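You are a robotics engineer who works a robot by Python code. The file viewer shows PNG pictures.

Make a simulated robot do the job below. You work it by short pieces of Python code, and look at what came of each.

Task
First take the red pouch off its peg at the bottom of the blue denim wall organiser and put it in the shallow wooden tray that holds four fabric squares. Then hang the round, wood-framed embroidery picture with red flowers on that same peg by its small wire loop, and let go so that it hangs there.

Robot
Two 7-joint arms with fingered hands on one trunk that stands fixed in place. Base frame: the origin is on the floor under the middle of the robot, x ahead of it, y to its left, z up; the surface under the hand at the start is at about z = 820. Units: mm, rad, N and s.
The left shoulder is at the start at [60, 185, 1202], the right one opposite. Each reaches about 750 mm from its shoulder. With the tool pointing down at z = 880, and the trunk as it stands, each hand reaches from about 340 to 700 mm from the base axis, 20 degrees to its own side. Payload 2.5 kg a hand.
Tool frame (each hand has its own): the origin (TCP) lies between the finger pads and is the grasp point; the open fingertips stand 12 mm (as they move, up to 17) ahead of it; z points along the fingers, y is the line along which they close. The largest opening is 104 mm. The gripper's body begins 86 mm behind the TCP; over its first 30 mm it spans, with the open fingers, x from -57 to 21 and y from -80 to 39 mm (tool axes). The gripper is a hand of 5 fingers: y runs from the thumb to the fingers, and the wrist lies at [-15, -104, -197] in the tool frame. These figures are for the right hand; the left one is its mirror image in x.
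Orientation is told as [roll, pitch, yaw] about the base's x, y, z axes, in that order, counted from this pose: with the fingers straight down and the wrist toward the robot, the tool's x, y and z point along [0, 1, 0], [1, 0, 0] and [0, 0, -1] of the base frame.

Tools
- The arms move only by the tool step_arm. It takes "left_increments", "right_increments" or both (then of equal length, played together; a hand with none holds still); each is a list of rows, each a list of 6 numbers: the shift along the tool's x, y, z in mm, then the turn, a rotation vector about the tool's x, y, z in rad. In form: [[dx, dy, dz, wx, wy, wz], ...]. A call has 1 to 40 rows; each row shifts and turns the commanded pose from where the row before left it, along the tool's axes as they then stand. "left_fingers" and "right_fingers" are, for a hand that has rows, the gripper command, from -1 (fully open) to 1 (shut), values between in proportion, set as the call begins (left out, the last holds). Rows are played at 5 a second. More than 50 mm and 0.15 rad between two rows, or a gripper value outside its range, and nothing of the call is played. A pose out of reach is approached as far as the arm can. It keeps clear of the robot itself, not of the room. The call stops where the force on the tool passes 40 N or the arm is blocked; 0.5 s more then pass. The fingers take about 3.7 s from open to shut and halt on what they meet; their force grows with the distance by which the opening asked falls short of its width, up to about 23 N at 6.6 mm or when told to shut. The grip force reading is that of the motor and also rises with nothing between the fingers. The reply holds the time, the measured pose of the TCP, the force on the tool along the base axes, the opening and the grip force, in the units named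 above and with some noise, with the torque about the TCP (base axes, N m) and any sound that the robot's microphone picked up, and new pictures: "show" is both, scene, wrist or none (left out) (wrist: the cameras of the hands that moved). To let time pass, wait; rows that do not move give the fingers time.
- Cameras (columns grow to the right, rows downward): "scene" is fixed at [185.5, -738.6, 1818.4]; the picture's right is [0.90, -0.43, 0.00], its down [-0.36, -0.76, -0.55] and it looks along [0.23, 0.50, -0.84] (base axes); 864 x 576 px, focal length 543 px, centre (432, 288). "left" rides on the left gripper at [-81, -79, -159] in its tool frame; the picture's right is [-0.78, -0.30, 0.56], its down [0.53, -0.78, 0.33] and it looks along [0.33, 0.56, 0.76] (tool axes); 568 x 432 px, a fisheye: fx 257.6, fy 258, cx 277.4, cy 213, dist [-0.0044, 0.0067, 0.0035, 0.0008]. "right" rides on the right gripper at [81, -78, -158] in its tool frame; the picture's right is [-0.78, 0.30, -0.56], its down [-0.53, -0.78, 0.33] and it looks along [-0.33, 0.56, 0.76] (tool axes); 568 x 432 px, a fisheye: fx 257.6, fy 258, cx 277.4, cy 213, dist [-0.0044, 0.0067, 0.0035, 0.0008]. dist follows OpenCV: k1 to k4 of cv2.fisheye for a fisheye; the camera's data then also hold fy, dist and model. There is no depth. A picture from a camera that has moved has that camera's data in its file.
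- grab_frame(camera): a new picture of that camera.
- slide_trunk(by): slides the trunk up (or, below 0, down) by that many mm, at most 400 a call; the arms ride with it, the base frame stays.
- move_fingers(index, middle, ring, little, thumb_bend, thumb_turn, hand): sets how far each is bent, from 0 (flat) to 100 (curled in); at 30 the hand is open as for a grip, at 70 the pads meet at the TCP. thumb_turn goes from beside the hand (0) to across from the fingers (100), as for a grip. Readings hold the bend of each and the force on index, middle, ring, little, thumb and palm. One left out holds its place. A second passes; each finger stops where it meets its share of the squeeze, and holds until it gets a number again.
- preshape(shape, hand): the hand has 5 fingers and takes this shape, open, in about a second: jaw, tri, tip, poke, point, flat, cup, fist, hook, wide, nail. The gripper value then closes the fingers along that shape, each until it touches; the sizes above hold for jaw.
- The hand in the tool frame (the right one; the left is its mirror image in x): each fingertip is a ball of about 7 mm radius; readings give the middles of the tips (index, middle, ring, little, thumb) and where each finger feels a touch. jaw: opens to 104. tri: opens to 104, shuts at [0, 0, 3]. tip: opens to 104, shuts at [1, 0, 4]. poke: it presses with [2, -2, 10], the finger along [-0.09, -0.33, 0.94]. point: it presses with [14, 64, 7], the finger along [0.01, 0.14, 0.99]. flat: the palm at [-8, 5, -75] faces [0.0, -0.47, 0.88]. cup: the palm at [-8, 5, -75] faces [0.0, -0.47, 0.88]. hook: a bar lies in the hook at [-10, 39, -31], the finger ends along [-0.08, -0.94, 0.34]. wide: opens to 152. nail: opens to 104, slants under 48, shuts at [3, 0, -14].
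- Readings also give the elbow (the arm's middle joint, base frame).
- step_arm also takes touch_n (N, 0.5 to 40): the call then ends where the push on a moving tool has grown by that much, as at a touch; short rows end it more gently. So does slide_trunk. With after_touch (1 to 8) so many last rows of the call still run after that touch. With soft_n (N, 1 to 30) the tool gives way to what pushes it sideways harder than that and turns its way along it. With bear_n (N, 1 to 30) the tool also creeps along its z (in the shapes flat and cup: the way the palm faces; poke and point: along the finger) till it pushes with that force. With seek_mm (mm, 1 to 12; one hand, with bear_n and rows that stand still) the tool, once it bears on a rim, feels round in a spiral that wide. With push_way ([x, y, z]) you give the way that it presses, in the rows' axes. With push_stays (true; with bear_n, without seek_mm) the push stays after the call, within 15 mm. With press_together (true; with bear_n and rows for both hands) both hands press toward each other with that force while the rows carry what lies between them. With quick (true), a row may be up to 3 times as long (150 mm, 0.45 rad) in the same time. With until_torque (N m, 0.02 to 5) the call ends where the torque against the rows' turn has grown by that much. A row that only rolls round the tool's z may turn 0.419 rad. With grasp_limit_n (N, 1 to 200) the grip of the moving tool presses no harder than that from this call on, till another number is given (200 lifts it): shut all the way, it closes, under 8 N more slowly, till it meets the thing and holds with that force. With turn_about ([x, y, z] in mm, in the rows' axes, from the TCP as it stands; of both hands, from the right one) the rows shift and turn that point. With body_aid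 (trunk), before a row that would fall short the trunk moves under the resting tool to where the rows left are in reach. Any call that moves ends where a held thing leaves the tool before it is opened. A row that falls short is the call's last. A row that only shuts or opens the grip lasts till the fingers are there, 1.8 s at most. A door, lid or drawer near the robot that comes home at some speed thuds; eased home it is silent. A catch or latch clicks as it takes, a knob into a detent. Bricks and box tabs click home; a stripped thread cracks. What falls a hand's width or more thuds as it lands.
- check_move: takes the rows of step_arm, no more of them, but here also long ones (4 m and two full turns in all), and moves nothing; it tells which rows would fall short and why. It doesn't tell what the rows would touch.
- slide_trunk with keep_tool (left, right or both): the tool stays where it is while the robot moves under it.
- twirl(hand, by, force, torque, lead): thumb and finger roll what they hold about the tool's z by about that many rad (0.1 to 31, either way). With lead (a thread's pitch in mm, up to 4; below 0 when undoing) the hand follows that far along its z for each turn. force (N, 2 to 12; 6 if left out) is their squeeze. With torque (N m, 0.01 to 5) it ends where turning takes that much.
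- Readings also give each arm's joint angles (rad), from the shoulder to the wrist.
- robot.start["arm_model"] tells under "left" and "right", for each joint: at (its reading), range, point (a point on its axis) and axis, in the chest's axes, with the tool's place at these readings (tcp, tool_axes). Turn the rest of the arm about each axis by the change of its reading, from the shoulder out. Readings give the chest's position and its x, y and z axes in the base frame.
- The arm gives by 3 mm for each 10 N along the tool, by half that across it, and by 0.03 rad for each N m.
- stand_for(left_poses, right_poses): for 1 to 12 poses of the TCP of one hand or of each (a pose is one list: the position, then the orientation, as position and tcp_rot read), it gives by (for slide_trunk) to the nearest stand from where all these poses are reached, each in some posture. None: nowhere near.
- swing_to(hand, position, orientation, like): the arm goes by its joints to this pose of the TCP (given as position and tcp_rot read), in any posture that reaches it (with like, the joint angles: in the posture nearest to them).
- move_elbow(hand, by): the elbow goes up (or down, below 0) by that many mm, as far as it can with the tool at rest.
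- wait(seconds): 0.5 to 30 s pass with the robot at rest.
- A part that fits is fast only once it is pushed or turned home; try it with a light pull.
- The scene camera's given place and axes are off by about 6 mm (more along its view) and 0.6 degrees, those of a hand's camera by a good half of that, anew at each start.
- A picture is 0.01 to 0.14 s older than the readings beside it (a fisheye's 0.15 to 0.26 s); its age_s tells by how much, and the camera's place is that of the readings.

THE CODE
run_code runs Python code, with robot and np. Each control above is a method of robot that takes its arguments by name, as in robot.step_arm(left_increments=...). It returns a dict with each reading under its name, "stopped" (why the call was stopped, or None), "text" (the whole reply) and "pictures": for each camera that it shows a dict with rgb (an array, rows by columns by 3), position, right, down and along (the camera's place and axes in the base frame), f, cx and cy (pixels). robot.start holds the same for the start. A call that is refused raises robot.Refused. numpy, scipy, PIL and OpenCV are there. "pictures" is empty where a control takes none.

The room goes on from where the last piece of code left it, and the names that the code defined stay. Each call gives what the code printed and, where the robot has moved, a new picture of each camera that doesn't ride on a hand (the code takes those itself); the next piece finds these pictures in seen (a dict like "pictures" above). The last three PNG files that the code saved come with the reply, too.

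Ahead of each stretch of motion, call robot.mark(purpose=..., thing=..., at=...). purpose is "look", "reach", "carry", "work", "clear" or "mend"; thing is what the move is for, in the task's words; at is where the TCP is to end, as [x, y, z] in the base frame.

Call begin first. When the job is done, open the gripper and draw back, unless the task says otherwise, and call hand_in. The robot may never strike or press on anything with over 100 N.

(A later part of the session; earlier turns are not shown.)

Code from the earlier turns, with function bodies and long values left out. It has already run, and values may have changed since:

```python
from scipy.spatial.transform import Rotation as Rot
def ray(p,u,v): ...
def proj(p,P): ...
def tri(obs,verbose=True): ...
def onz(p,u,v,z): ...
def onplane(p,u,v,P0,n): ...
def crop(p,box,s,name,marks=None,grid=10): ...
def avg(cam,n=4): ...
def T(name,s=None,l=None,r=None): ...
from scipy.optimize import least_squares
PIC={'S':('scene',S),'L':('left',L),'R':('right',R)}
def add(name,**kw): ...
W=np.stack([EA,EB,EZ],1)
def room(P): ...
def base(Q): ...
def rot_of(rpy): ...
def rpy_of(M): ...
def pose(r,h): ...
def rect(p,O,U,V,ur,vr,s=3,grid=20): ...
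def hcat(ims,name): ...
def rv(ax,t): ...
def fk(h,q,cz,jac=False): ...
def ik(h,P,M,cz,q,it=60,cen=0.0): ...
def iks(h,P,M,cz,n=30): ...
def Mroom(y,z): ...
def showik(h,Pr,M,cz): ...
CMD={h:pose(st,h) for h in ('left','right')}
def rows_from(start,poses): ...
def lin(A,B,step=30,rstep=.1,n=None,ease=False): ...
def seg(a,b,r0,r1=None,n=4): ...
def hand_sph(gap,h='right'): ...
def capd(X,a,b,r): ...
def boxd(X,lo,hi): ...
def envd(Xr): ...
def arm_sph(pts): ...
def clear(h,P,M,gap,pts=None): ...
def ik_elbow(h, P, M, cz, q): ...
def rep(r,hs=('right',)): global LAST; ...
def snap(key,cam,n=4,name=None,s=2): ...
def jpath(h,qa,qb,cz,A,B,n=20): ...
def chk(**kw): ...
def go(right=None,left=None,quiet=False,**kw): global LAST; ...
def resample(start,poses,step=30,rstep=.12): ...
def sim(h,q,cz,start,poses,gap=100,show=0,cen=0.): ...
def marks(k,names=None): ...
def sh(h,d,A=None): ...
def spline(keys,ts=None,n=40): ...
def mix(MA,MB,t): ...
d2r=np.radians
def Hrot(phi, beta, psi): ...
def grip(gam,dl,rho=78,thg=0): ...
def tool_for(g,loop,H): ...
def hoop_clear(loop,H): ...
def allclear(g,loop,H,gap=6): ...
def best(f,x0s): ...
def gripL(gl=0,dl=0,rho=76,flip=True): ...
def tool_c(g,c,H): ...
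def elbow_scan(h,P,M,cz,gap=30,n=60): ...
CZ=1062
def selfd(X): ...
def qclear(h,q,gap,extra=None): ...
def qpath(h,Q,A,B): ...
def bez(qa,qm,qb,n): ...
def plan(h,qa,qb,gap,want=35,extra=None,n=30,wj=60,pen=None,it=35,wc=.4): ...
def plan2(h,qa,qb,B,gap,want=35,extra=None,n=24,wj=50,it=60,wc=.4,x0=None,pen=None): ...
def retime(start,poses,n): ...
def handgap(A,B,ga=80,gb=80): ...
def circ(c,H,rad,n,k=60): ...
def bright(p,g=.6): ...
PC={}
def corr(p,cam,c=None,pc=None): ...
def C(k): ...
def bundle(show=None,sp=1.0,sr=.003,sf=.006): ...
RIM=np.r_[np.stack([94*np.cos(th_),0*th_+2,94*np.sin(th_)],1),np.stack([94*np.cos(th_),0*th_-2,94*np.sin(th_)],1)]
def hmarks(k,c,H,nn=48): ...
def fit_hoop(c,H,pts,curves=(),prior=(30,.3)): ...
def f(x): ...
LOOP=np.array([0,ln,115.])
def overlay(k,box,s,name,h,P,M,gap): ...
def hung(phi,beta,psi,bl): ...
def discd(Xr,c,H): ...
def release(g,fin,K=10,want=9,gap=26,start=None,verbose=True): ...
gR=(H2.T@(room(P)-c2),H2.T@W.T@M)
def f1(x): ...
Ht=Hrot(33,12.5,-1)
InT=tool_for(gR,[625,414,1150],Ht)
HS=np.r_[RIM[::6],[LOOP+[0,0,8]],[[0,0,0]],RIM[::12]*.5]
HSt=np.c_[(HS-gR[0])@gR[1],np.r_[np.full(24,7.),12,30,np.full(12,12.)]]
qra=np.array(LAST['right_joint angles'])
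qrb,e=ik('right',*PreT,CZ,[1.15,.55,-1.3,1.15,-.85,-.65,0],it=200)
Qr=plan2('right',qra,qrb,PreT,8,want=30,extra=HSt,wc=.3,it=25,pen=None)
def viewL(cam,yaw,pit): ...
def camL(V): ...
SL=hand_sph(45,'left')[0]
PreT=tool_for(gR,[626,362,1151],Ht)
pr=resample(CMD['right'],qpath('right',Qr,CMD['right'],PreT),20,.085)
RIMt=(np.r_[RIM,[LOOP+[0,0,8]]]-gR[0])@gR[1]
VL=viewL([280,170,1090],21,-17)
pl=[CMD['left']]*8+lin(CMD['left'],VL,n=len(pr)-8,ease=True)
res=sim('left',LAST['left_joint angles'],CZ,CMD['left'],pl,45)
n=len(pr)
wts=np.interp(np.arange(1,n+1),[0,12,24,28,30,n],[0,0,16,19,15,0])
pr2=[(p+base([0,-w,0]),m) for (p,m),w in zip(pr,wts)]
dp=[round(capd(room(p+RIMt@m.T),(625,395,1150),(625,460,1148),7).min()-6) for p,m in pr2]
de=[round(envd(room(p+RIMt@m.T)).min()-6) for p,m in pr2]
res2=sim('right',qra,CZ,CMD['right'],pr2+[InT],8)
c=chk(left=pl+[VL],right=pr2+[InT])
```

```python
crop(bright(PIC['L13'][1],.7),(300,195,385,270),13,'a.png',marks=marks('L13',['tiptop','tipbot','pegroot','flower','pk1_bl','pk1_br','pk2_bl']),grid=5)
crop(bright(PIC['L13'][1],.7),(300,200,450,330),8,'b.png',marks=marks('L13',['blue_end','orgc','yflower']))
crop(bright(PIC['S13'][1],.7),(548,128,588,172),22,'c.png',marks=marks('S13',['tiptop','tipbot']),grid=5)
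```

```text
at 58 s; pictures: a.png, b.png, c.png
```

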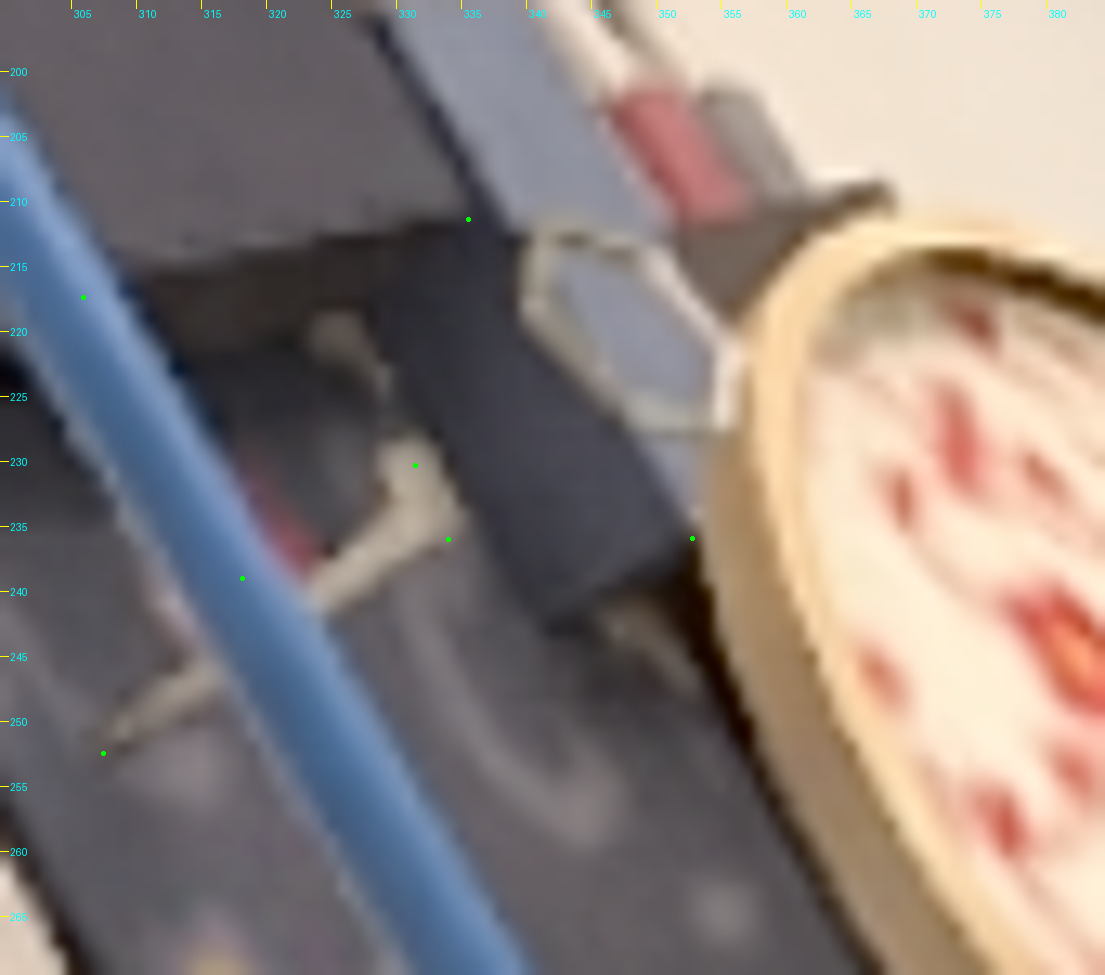

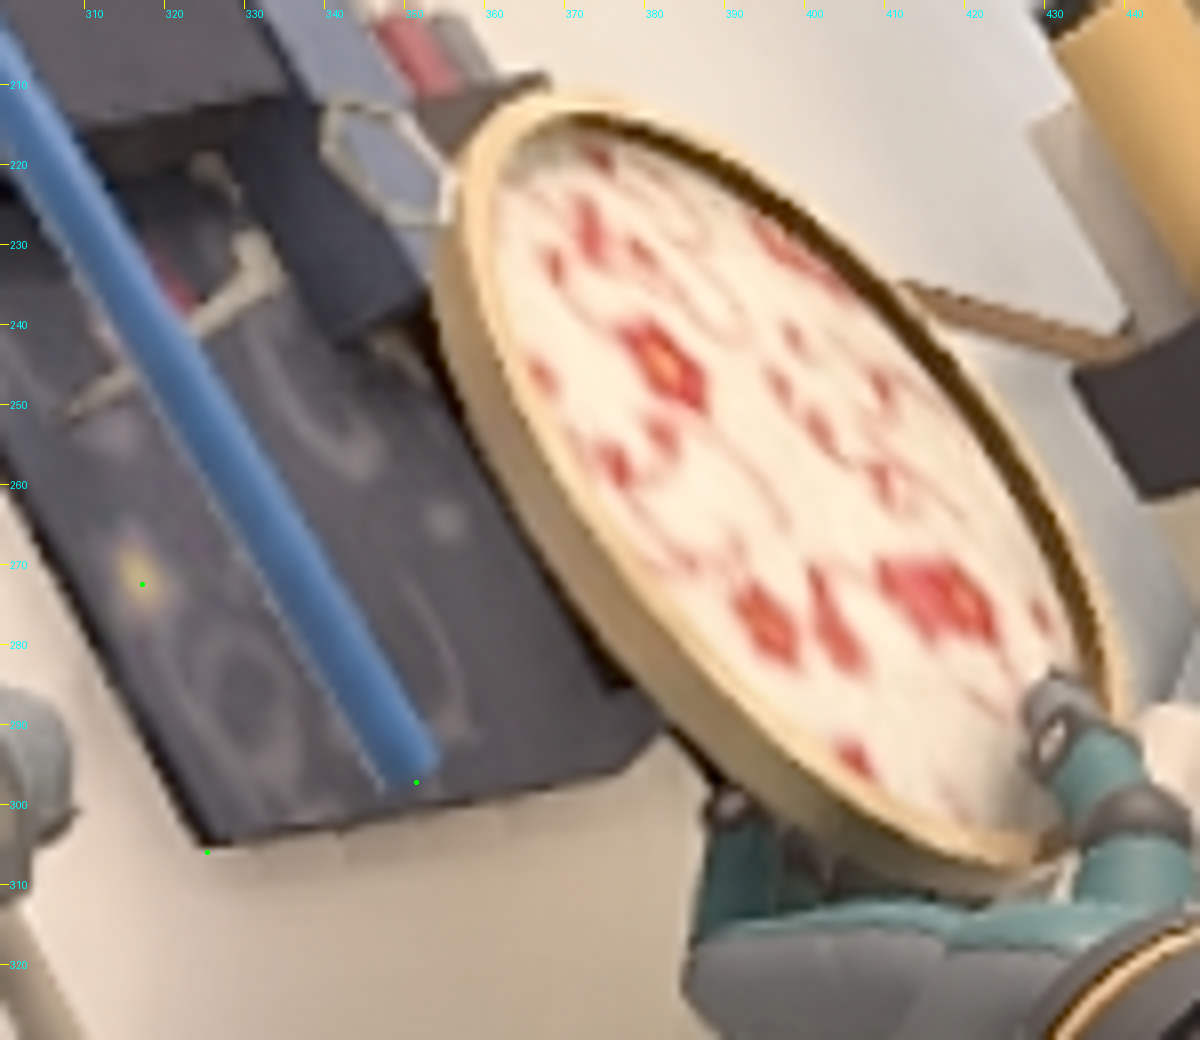

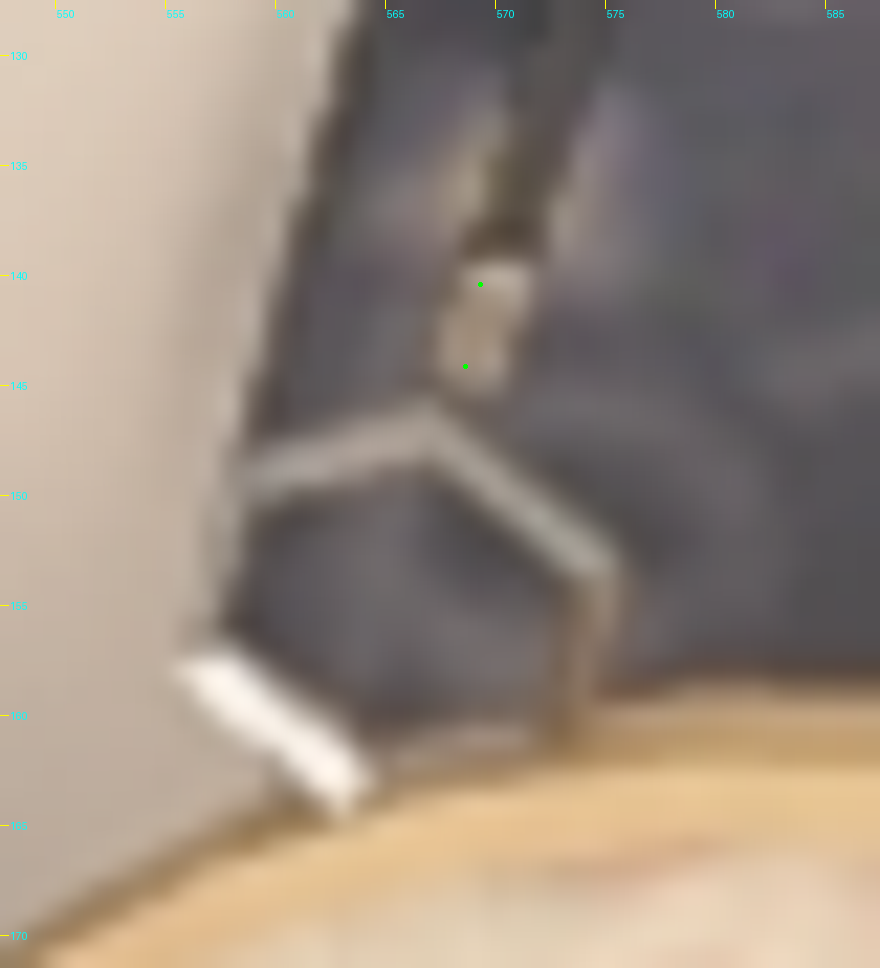

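```python
add('tiptop',L13=(331.3,229.3));add('tipbot',L13=(334,235));add('pegroot',L13=(307.3,251.7));add('yflower',L13=(316.8,271.6));add('blue_end',L13=(351,296.8));add('orgc',L13=(324.7,305.3));add('pk1_br',L13=(335.7,210.8));add('pk2_bl',L13=(352.8,235.2));add('dowelR',L13=(350.7,410.7),R13=(514,76));add('blk_bl',R13=(195.5,118.5));add('blk_br',R13=(168,142))
bundle(show=['tiptop','tipbot','pegroot','blue_end','dowelR'])
lS=[(575,153.2),(567,147.2),(558.3,149.6),(556.8,157.7),(563.7,163.5),(572.7,161.2)]
lL=[(349.3,213.8),(341.5,212.3),(340.3,219),(348.3,226.5),(355.2,226.8),(355.8,221.3)]
V=np.array([room(tri([(C('S13'),*a),(C('L13'),*b)])[0]) for a,b in zip(lS,lL)]); print(V.round(1),V.mean(0))
c3,H3=fit_hoop(room(PreT[0])-Ht@gR[0],Ht,{'S13':dict(fl1=(580,189),fl2=(554.2,206.5),fl3=(590,229.3),dot=(602,240.5),dot2=(557.8,177.5),lv1=lS[0],lv2=lS[1],lv3=lS[2],lv4=lS[3]),
 'L13':dict(fl1=(382.3,244.7),fl2=(395,277),fl3=(420,274.5),dot=(429.7,276.5),dot2=(367.2,246.5),dot3=(374.3,219),lv1=lL[0],lv2=lL[1],lv3=lL[2],lv4=lL[3])},
 [('L13',99.5,5.3,[(353.3,235),(363,260),(382,289),(405,307)])])
def angs(H):
    s=least_squares(lambda x:Rot.from_matrix(Hrot(*x).T@H).as_rotvec(),[20,10,0]); return s.x.round(1)
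P,M=pose(LAST,'right'); g3=(H3.T@(room(P)-c3),H3.T@W.T@M); print('loop',c3+H3@LOOP,angs(H3),g3[0],np.degrees(Rot.from_matrix(g3[1]@grip(38,-8)[1].T).as_rotvec()))
print('touches',((room(P+np.array(LAST['right_touch'])@M.T)-c3)@H3).round(1))
```

```text
cost 78.26365067008376
scene [-4.018 -0.294 -8.211 -5.252 -1.701 -8.022 -3.291]
left [ 0.81  -0.974 -4.398  0.167 -2.434  5.181 -2.842]
right [ 0.133 -0.561  4.187 -1.885  0.305  1.157 -0.593]
L [ 0.2  0.6  0.3 -1.2  0.7  2.8]
R [-0.5 -0.1  0.3  0.5 -0.7  0.7]
R1 [ 0.3  0.2  0.3 -0.4 -0.9  0.6]
L1 [ 0.1  0.3 -0.8 -2.1 -0.4  0.4]
R2 [-0.2 -1.   0.5 -0.1  0.9  0.9]
L8 [ 0.  -0.1  0.1  0.8  0.7 -0.1]
L9 [ 0.4 -0.  -0.   1.2  2.7  0.8]
L10 [-0.6 -0.1 -0.3  0.9 -5.5 -0.2]
R10 [ 0.1 -0.3  0.1  0.4  0.3 -0.2]
L13 [ 0.2  0.3  0.1 -1.7 -0.3 -1.7]
R13 [-0.1 -0.2 -0.7  0.7  0.4 -0.7]
pegroot [ 625.1  460.2 1148.3] {'S': 0.2, 'R': 0.6, 'L1': 0.4, 'R1': 0.5, 'L13': 0.1}
blue_end [ 570.5  383.2 1050.5] {'S': 0.3, 'L': 0.2, 'R': 0.6, 'R1': 0.4, 'L1': 0.1, 'R2': 0.1, 'L8': 0.9, 'R10': 0.4, 'L13': 0.2}
dowelR [500.9 418.1 907.8] {'S': 0.6, 'R': 0.5, 'R1': 0.1, 'R10': 0.4, 'L13': 0.1, 'R13': 0.1}
tiptop [ 624.8  392.9 1155.5] {'R1': 0.1, 'L1': 0.6, 'S': 0.4, 'R2': 0.2, 'L13': 0.1}
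tipbot [ 625.4  394.5 1145.5] {'R1': 0.6, 'L1': 0.3, 'S': 0.1, 'R2': 0.2, 'L13': 0.2}
[[ 641.2  358.1 1161.4]
 [ 625.1  360.4 1167.8]
 [ 611.7  360.7 1157.6]
 [ 613.2  356.7 1141.8]
 [ 627.4  353.5 1136.6]
 [ 641.4  355.1 1145.3]] [ 626.658  357.422 1151.73 ]
res px [ 0.3 -0.1  0.  -0.2  0.5  0.4  0.6  0.4  0.1 -0.5 -0.6  0.   0.3 -0.2 -0.2 -0.3 -0.6 -0.1  0.3  0.8  0.1  1.5  0.4  0.2  0.2 -0.2 -1.   0.8 -0.1  0.5  0.3
  0.3  0.2 -0.5  0.2 -1.6 -0.6 -0.9  0.6 -0.7  0.6  0.3]
loop [ 626.217  356.798 1151.915] [32.7 10.9 -2.9] [-47.113   5.799 -59.178] [-3.126  1.783 -0.414]
touches [[-44.1   8.  -65.4]
 [-41.1   7.  -49.4]
 [-42.3   7.  -33.1]
 [-51.9   7.6 -15.7]
 [-45.   -3.  -59.5]]
at 58 s; pictures: none, as the robot has not moved
```

```python
A=CMD['right']; B=sh('right',[1,26,-1.5])
print(sim('right',LAST['right_joint angles'],CZ,A,[sh('right',[1,60,-1.5])],8))
r=go(right=lin(A,B,n=4,ease=True)+[B])
def look(i,g):
    snap('L%d'%i,'left');snap('S%d'%i,'scene'); P,M=pose(LAST,'right'); H=W.T@M@g[1].T; c=room(P)-H@g[0]
    hexa=base(c+np.array([LOOP+[16.8*np.cos(t),0,16.8*np.sin(t)] for t in np.arange(6)*np.pi/3])@H.T); print('expected loop',(c+H@LOOP).round(1),angs(H))
    crop(bright(PIC['L%d'%i][1],.7),(300,200,370,270),14,'a.png',marks=proj(corr(PIC['L%d'%i][1],'left',pc=PC['L13']),hexa),grid=5)
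    crop(bright(PIC['S%d'%i][1],.7),(545,118,595,168),18,'b.png',marks=proj(C('S%d'%i),hexa),grid=5)
    return c,H
look(14,g3);
```

```text
(array([ 1.023,  0.147, -0.657,  0.815, -1.118, -0.486, -0.335]), (np.float64(18.1), 'cam', 'table'), np.float64(0.0), array([362.,  60., 937.]))
t 59.7 stopped: None chest [5.4, -1.3, 1062.4]
right P [679.5 353.4 980.1] err [ 0.6 -1.6 -1.4] rot err [ 0.004 -0.001 -0.   ] F [ 0.7 -0.3 -0.5] Mo [ 0.02 -0.01 -0.02] gap 3.3 grip 18.1
  q [0.915, 0.272, -0.639, 1.065, -0.93, -0.517, -0.515] elbow [369.  24. 917.] ff [10.4, 4.4, 1.7, 0.3, 16.7, 0.0] bend [70.0, 70.0, 71.0, 71.0, 65.0, 100.0]
  tips [[5.3, 7.1, 3.9], [-10.6, 6.3, 4.1], [-27.1, 4.5, -0.7], [-43.6, 4.1, -12.7], [0.2, -14.5, 2.8]]
   right_touch [[6.2, 1.4, 3.5], [-10.5, 0.9, 3.5], [-25.8, 0.1, -0.4], [-43.1, -1.1, -11.9], [0.0, -9.2, 2.1]]
   right joints allow a turn about the tool's z of [0.0, -1.047]
expected loop [ 626.3  382.  1150.3] [32.7 11.1 -2.8]
at 60 s; pictures: scene, a.png, b.png
```

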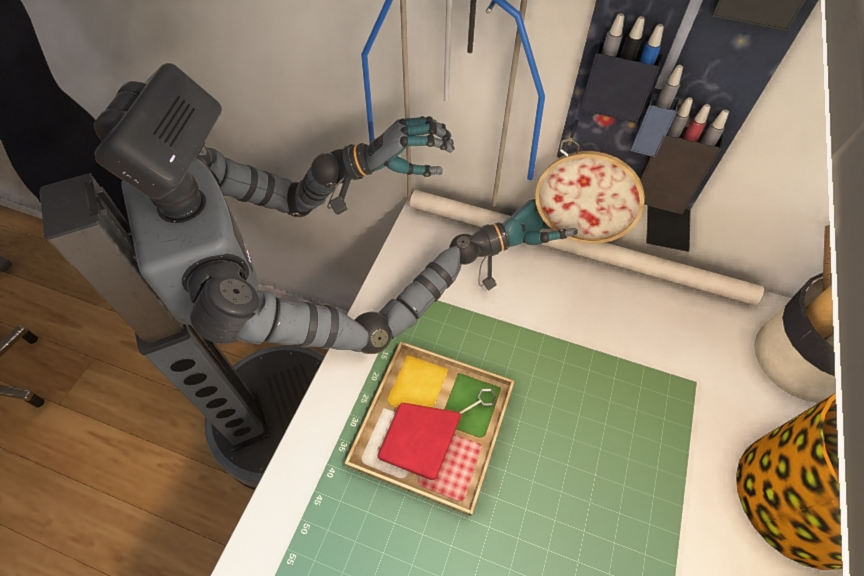

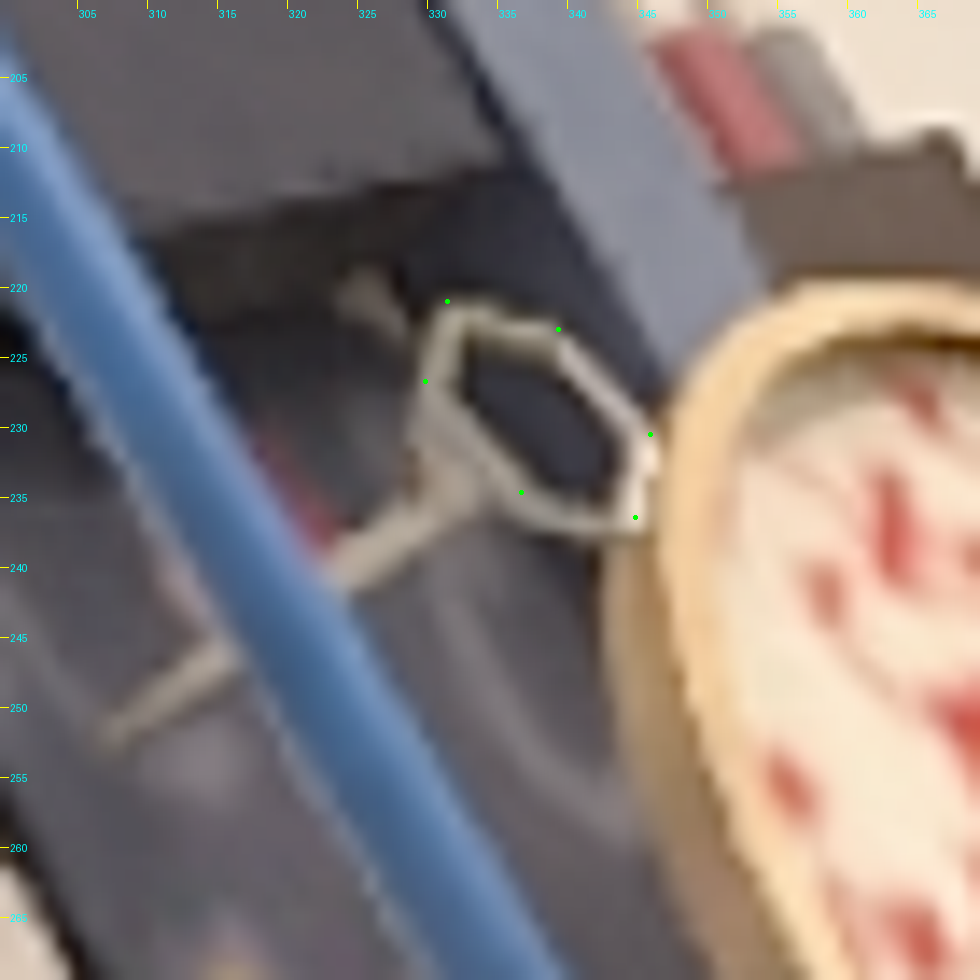

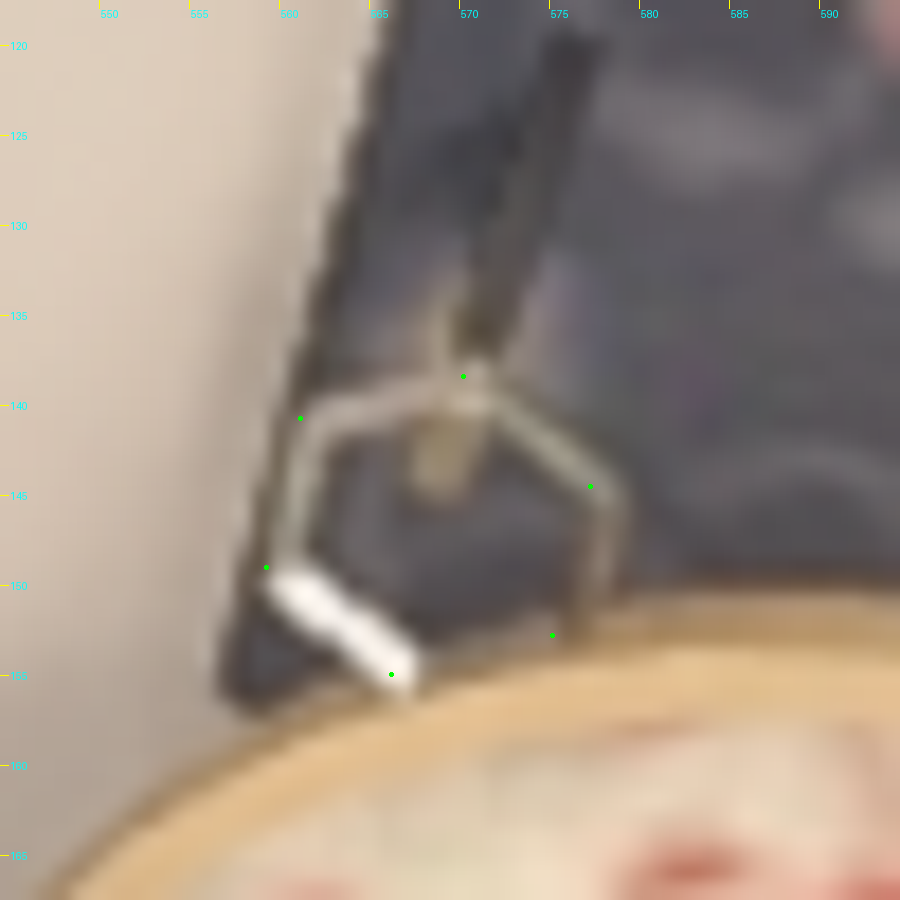

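```python
A=CMD['right']
ps=[sh('right',d,A) for d in ([-1,4,.7],[-1.5,10,.7],[-1.5,17,.7],[-1.5,24,.7],[-1.5,31,.3],[-1.5,37,0],[-1.5,37,0])]
r=go(right=ps,touch_n=4)
c,H=look(15,g3)
```

```text
t 61.8 stopped: None chest [5.5, -1.1, 1062.4]
right P [676.7 391.9 981.4] err [-0.7 -0.1 -0.1] rot err [ 0.005 -0.001  0.002] F [-0.4 -0.4 -0.7] Mo [-0.05  0.02 -0.05] gap 3.3 grip 18.4
  q [1.028, 0.138, -0.658, 0.799, -1.134, -0.487, -0.321] elbow [361.  63. 936.] ff [10.5, 4.4, 1.1, 1.0, 17.0, 0.1] bend [70.0, 70.0, 71.0, 71.0, 65.0, 100.0]
  tips [[5.3, 7.1, 3.9], [-10.6, 6.3, 4.1], [-26.8, 6.2, 0.1], [-44.2, 3.1, -12.1], [-0.1, -14.6, 2.6]]
   right_touch [[5.7, 1.7, 4.7], [-11.1, 0.4, 3.9], [-26.7, -0.4, 0.4], [-42.6, -2.2, -12.2], [0.4, -9.1, 2.1]]
   right joints allow a turn about the tool's z of [0.0, -0.698]
expected loop [ 623.5  420.1 1151.6] [32.7 11.  -2.8]
at 62 s; pictures: scene, a.png, b.png
```

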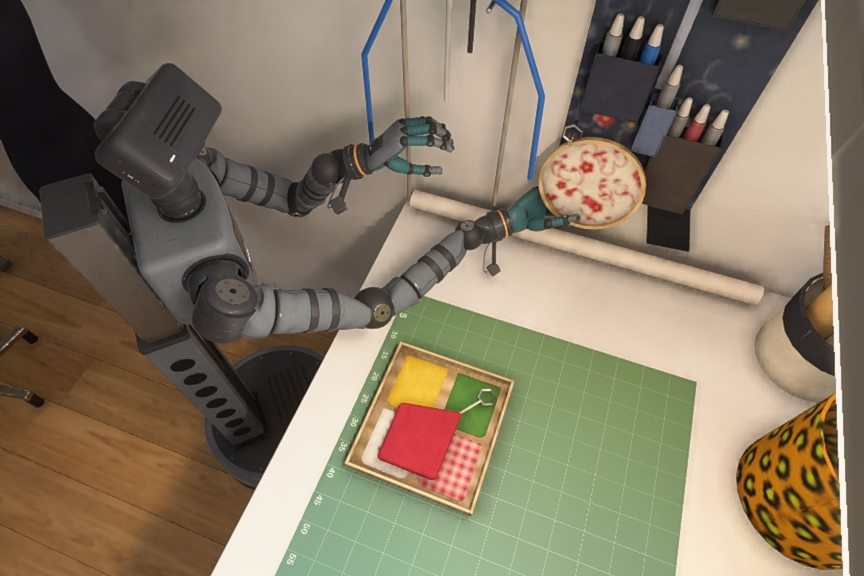

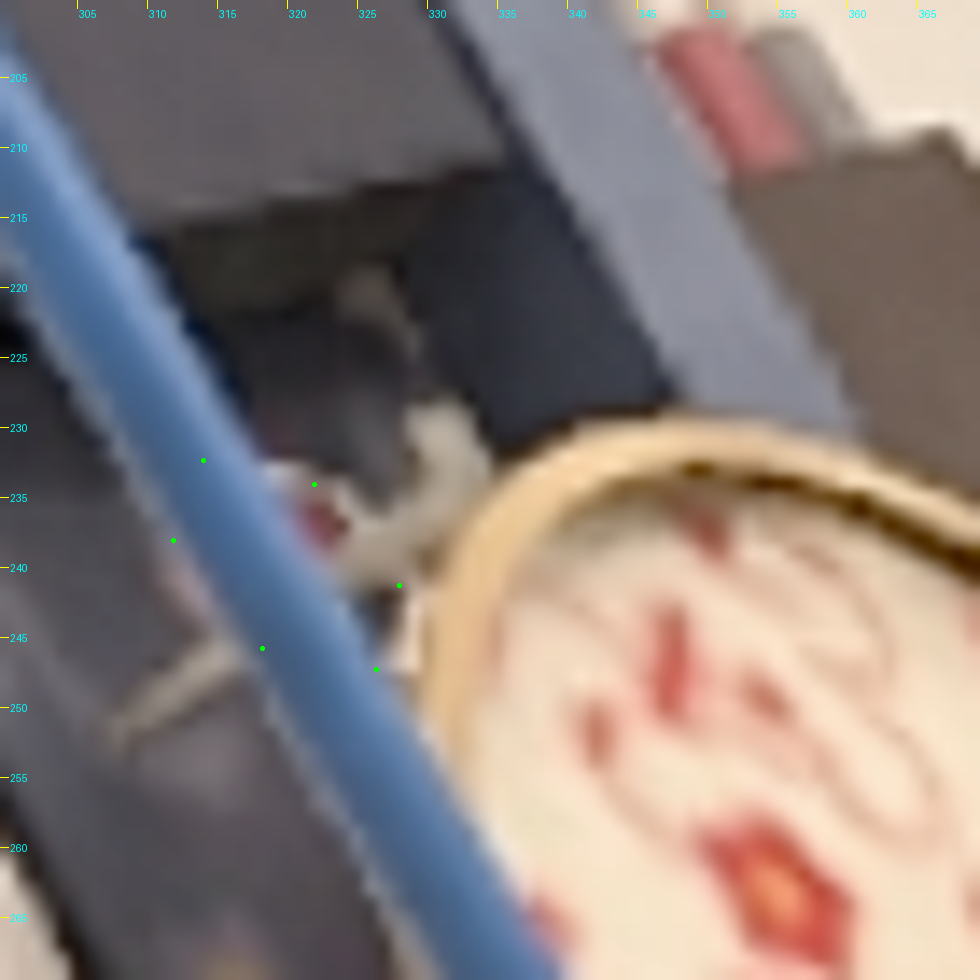

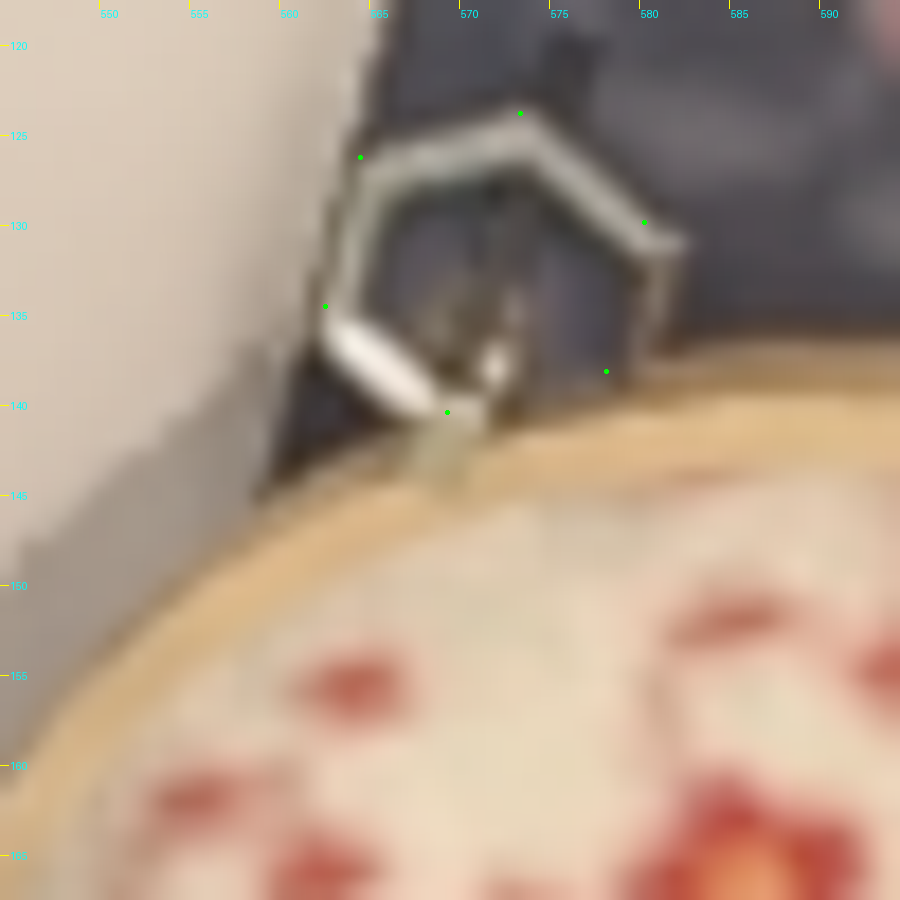

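```python
P,M=pose(LAST,'right'); cc=c+[1.7,-1,-.7]; g4=(H.T@(room(P)-cc),g3[1])
def hung(phi,beta,psi,bl):
    H=Hrot(phi,beta,psi); return np.array([625.2,bl,1148.2])-H@[0,0,9.6]-H@LOOP,H
def f2(x):
    c,H=hung(*x); return -4*min(9,allclear(g4,c+H@LOOP,H,26))+abs(x[0])*.6+abs(x[1])+abs(x[2])*.5+max(0,416-x[3])
r2=best(f2,[[12,8,0,420],[18,4,3,416]]); fin=r2.x; print(fin)
cF,HF=hung(*fin); TF=tool_c(g4,cF,HF); print(room(TF[0]),clear('right',*TF,26),hoop_clear(cF+HF@LOOP,HF))
A=CMD['right']; HA=W.T@A[1]@g4[1].T; lA=room(A[0])-HA@g4[0]+HA@LOOP; lF=cF+HF@LOOP; print(lA,lF)
pf=[]
for t in np.arange(1,10)/9:
    t=.4*t+.6*t*t*(3-2*t); Hq=mix(HA,HF,t); lq=lA+(lF-lA)*np.array([t,t,t**1.5]); pf.append(tool_for(g4,lq,Hq)); print(lq.round(1),clear('right',*pf[-1],8),hoop_clear(lq,Hq))
cost,ps=release(g4,fin); rel=[(base(p),W@m) for p,m in ps]
print(sim('right',LAST['right_joint angles'],CZ,A,pf+rel,26,show=5)); chk(right=pf+rel);
```

```text
[ 17.902   6.681   0.014 416.014]
[635.394 402.332 960.435] (np.float64(9.4), 'back', 'dowR') (np.float64(9.8), 'hoop', 'blue')
[ 626.152  419.607 1151.061] [ 628.151  414.952 1139.127]
[ 626.3  419.3 1150.9] (np.float64(16.6), 'lit', 'org') (np.float64(5.9), 'hoop', 'pk2')
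[ 626.5  418.8 1150.3] (np.float64(15.8), 'lit', 'org') (np.float64(7.4), 'hoop', 'pk2')
[ 626.7  418.3 1149.2] (np.float64(14.7), 'lit', 'org') (np.float64(10.2), 'hoop', 'pk2')
[ 627.   417.6 1147.7] (np.float64(13.7), 'lit', 'org') (np.float64(12.2), 'hoop', 'blue')
[ 627.3  416.9 1145.9] (np.float64(13.7), 'lit', 'org') (np.float64(11.0), 'hoop', 'blue')
[ 627.6  416.3 1143.9] (np.float64(14.9), 'lit', 'org') (np.float64(10.2), 'hoop', 'blue')
[ 627.8  415.7 1141.9] (np.float64(15.4), 'back', 'dowR') (np.float64(9.8), 'hoop', 'blue')
[ 628.   415.3 1140.3] (np.float64(11.8), 'back', 'dowR') (np.float64(9.8), 'hoop', 'blue')
[ 628.2  415.  1139.1] (np.float64(9.4), 'back', 'dowR') (np.float64(9.8), 'hoop', 'blue')
[633. 402. 953.] [0.99 0.08 0.12] [-0.05  0.98 -0.2 ] (np.float64(11.2), 'back', 'dowR') disc 3.9
[630. 403. 945.] [0.98 0.16 0.1 ] [-0.13  0.96 -0.24] (np.float64(12.7), 'back', 'dowR') disc 5.4
[627. 405. 937.] [0.97 0.23 0.07] [-0.2   0.94 -0.27] (np.float64(11.9), 'back', 'dowR') disc 5.9
[625. 407. 929.] [0.95 0.3  0.05] [-0.27  0.91 -0.31] (np.float64(11.9), 'back', 'dowR') disc 5.5
[622. 409. 922.] [0.93 0.37 0.02] [-0.34  0.87 -0.34] (np.float64(11.9), 'lit', 'dowR') disc 5.0
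[620. 410. 915.] [ 0.9   0.44 -0.01] [-0.41  0.83 -0.37] (np.float64(10.0), 'lit', 'dowR') disc 4.0
[617. 411. 908.] [ 0.87  0.49 -0.04] [-0.47  0.79 -0.41] (np.float64(9.0), 'lit', 'dowR') disc 4.0
[613. 410. 903.] [ 0.83  0.55 -0.07] [-0.52  0.74 -0.44] (np.float64(8.8), 'lit', 'dowR') disc 3.8
[608. 407. 898.] [ 0.8   0.59 -0.09] [-0.56  0.69 -0.46] (np.float64(9.0), 'idx', 'roll') disc 3.9
[602. 404. 895.] [ 0.77  0.62 -0.11] [-0.59  0.65 -0.49] (np.float64(8.7), 'idx', 'roll') disc 8.1
[673. 393. 979.] [ 1.01  0.13 -0.64  0.83 -1.07 -0.5  -0.38] elb [359.  62. 935.] (np.float64(11.2), 'lit', 'org') 0.0
[650. 399. 968.] [ 0.97  0.1  -0.6   0.97 -0.83 -0.59 -0.57] elb [350.  63. 923.] (np.float64(10.9), 'lit', 'org') 0.0
[634. 402. 955.] [ 0.93  0.13 -0.6   1.09 -0.61 -0.63 -0.71] elb [350.  55. 915.] (np.float64(10.4), 'back', 'dowR') 0.0
[629. 404. 942.] [ 0.92  0.24 -0.67  1.17 -0.31 -0.59 -0.89] elb [367.  32. 915.] (np.float64(12.3), 'back', 'dowR') 0.1
[624. 407. 928.] [ 0.97  0.35 -0.79  1.2  -0.   -0.54 -1.03] elb [386.  12. 928.] (np.float64(12.0), 'back', 'dowR') 0.0
[620. 410. 916.] [ 1.05  0.45 -0.95  1.19  0.32 -0.47 -1.18] elb [404.  -4. 949.] (np.float64(10.1), 'lit', 'dowR') 0.0
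[614. 410. 904.] [ 1.17  0.54 -1.18  1.17  0.7  -0.38 -1.39] elb [420. -16. 977.] (np.float64(8.7), 'lit', 'dowR') 0.0
[602. 404. 895.] [ 1.3   0.61 -1.39  1.2   1.12 -0.33 -1.67] elb [ 431.  -28. 1004.] (np.float64(8.7), 'idx', 'roll') 0.0
(array([ 1.297,  0.613, -1.395,  1.199,  1.116, -0.326, -1.669]), (np.float64(8.6), 'lit', 'dowR'), np.float64(0.2), array([ 431.,  -28., 1004.]))
every row is in reach
at 62 s; pictures: scene
```

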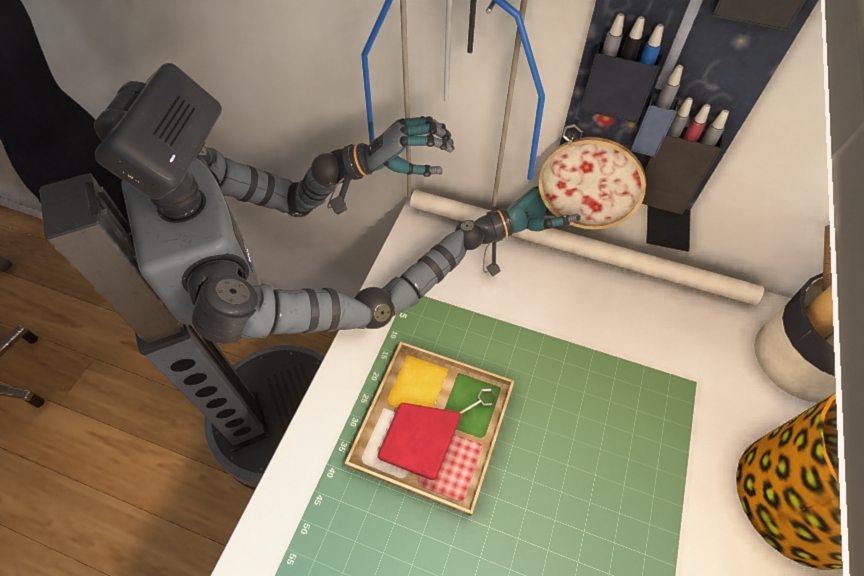

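```python
robot.mark(purpose='carry',thing='embroidery picture',at=list(TF[0]))
r=go(right=pf+[pf[-1]],touch_n=4)
c,H=look(16,g4)
snap('R16','right',name='c.png'); crop(PIC['L16'][1],(280,200,480,432),5,'a.png')
```

```text
t 64.4 stopped: None chest [4.7, -0.1, 1061.1]
right P [635.8 400.6 961.2] err [ 0.4 -1.7  0.8] rot err [-0.001  0.004 -0.   ] F [0.7 0.4 1.3] Mo [-0.03 -0.   -0.03] gap 3.4 grip 18.4
  q [0.944, 0.089, -0.588, 1.044, -0.702, -0.656, -0.642] elbow [344.  66. 917.] ff [10.5, 4.1, 1.7, 0.6, 17.0, 0.0] bend [70.0, 70.0, 70.0, 71.0, 65.0, 100.0]
  tips [[5.3, 7.1, 3.9], [-12.2, 6.2, 4.0], [-28.2, 3.9, 0.0], [-44.0, 3.6, -12.2], [-0.1, -14.6, 2.6]]
   right_touch [[6.2, 2.5, 4.3], [-10.4, 0.7, 4.7], [-27.6, 0.3, 0.8], [-42.5, -1.0, -12.3], [0.7, -9.0, 2.2]]
   right joints allow a turn about the tool's z of [0.175, -0.873]
expected loop [ 629.3  413.3 1139.9] [17.7  6.7  0. ]
at 64 s; pictures: scene, b.png, c.png, a.png
```

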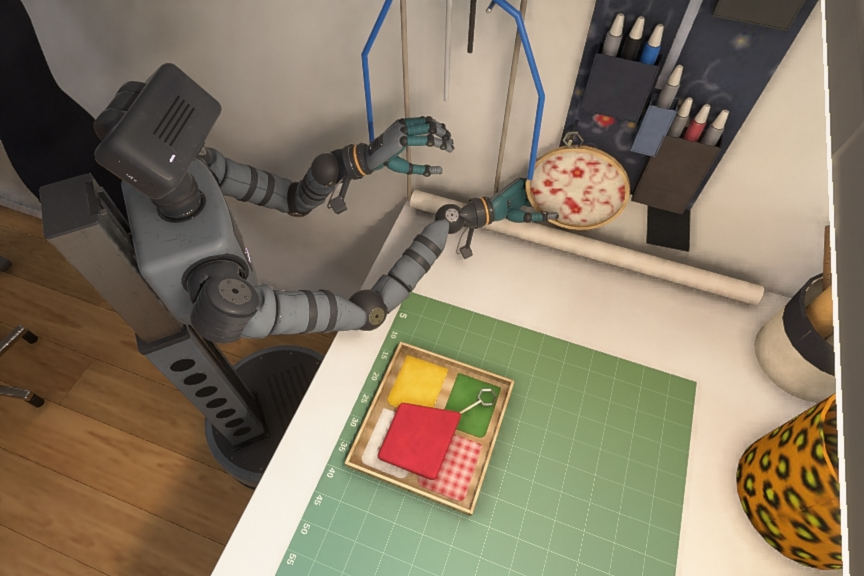

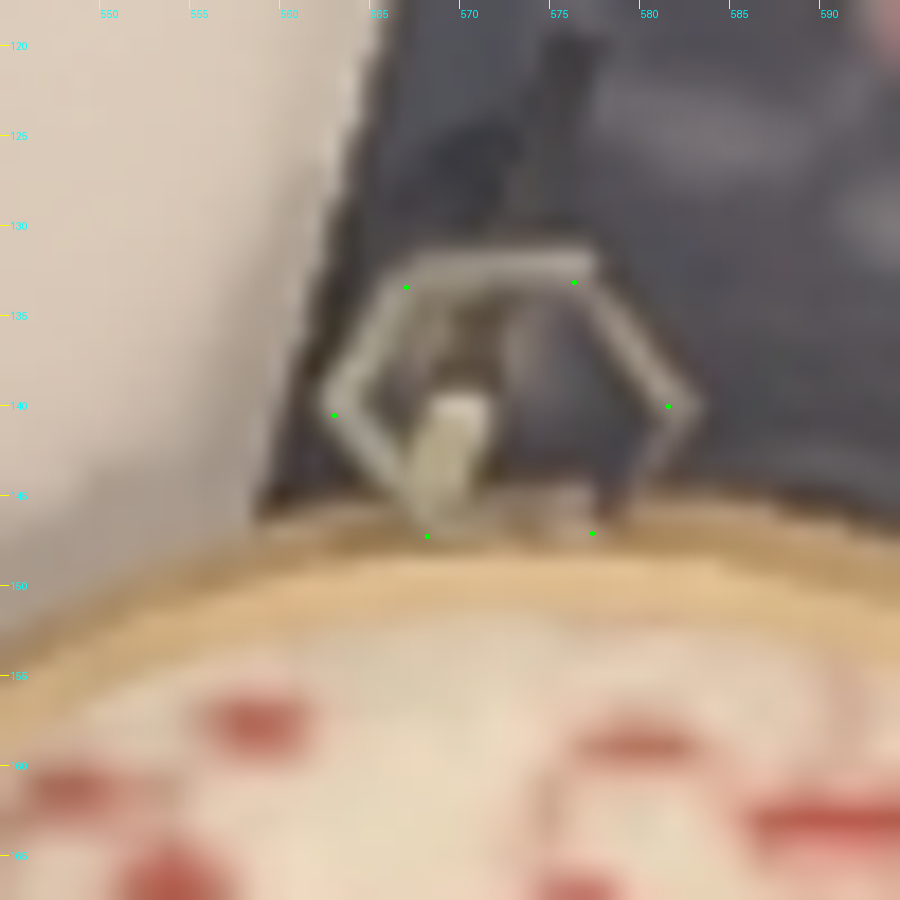

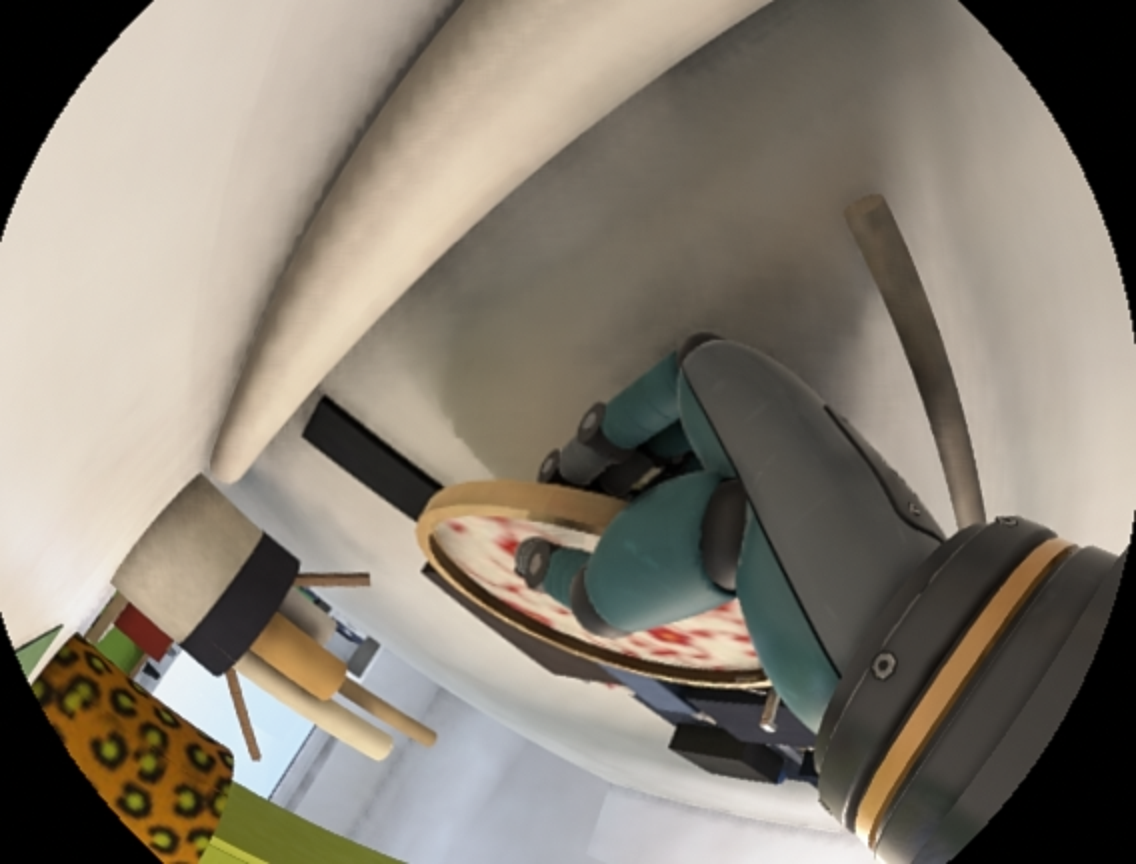

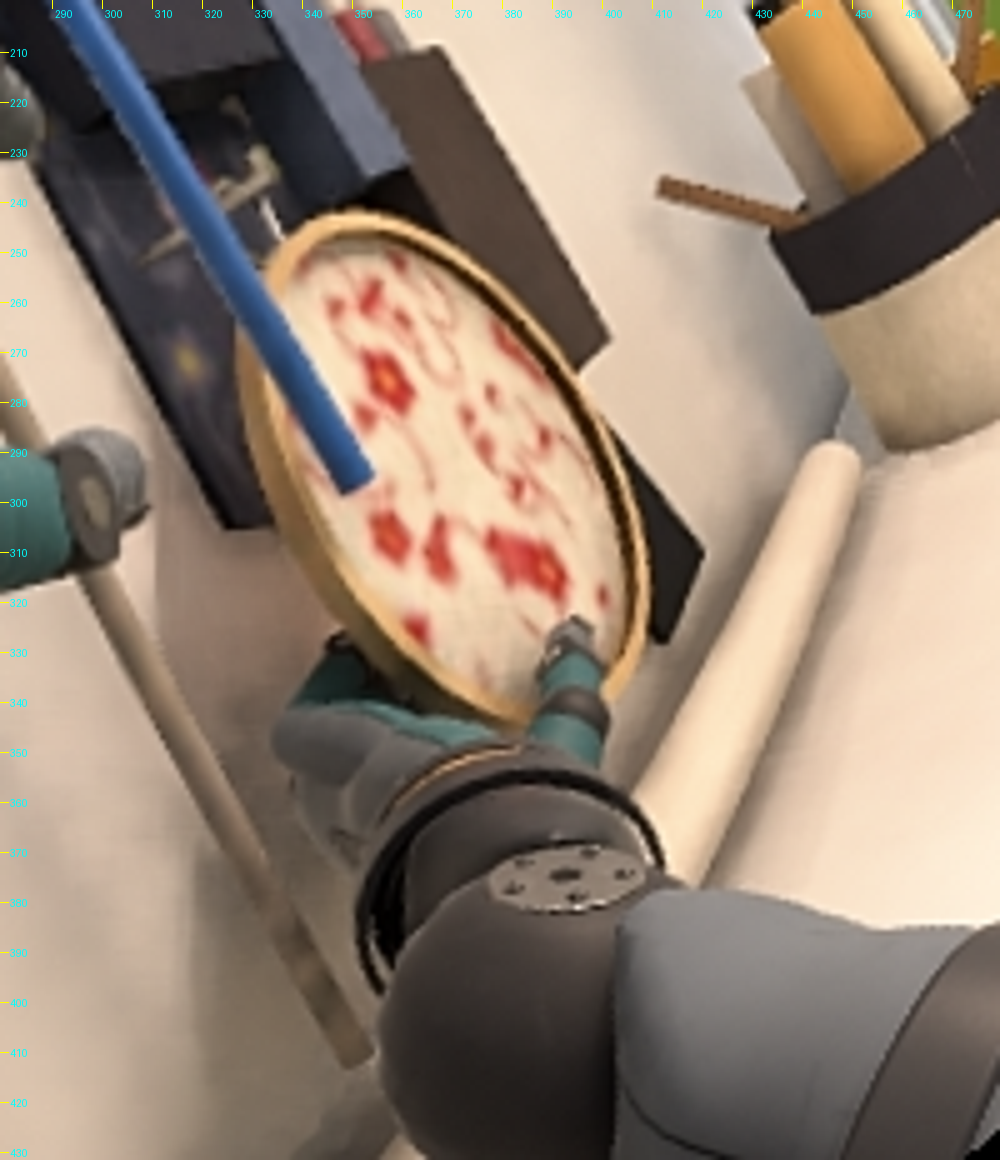

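```python
robot.mark(purpose='clear',thing='embroidery picture',at=list(base([560,290,915])))
B=sh('right',[0,0.5,-2])
r=go(right=[B,B,B,B],right_fingers=0.64)
snap('L17','left');snap('S17','scene');snap('R17','right',name='c.png'); crop(PIC['L17'][1],(280,200,480,432),5,'a.png'); crop(PIC['S17'][1],(480,110,650,260),6,'b.png')
```

```text
t 65.7 stopped: None chest [4.8, -0.1, 1061.1]
right P [633.9 403.2 958.2] err [-1.5  0.4 -0.2] rot err [-0.     0.001  0.002] F [-0.8 -0.4 -0.3] Mo [-0.01 -0.   -0.01] gap 25.3 grip 0.1
  q [0.941, 0.087, -0.588, 1.038, -0.714, -0.651, -0.63] elbow [346.  63. 918.] ff [0.0, 0.0, 0.1, 0.1, 0.0, 0.1] bend [59.0, 59.0, 59.0, 60.0, 58.0, 100.0]
  tips [[5.6, 20.8, 4.2], [-11.4, 21.1, 4.0], [-27.5, 21.0, 0.4], [-44.0, 23.1, -11.3], [-0.3, -22.7, 3.0]]
   left_mean force [0.15, -0.1, -0.01]
   right_mean force [0.21, 0.09, 0.56]
   right joints allow a turn about the tool's z of [0.175, -0.873]
at 66 s; pictures: scene, c.png, a.png, b.png
```

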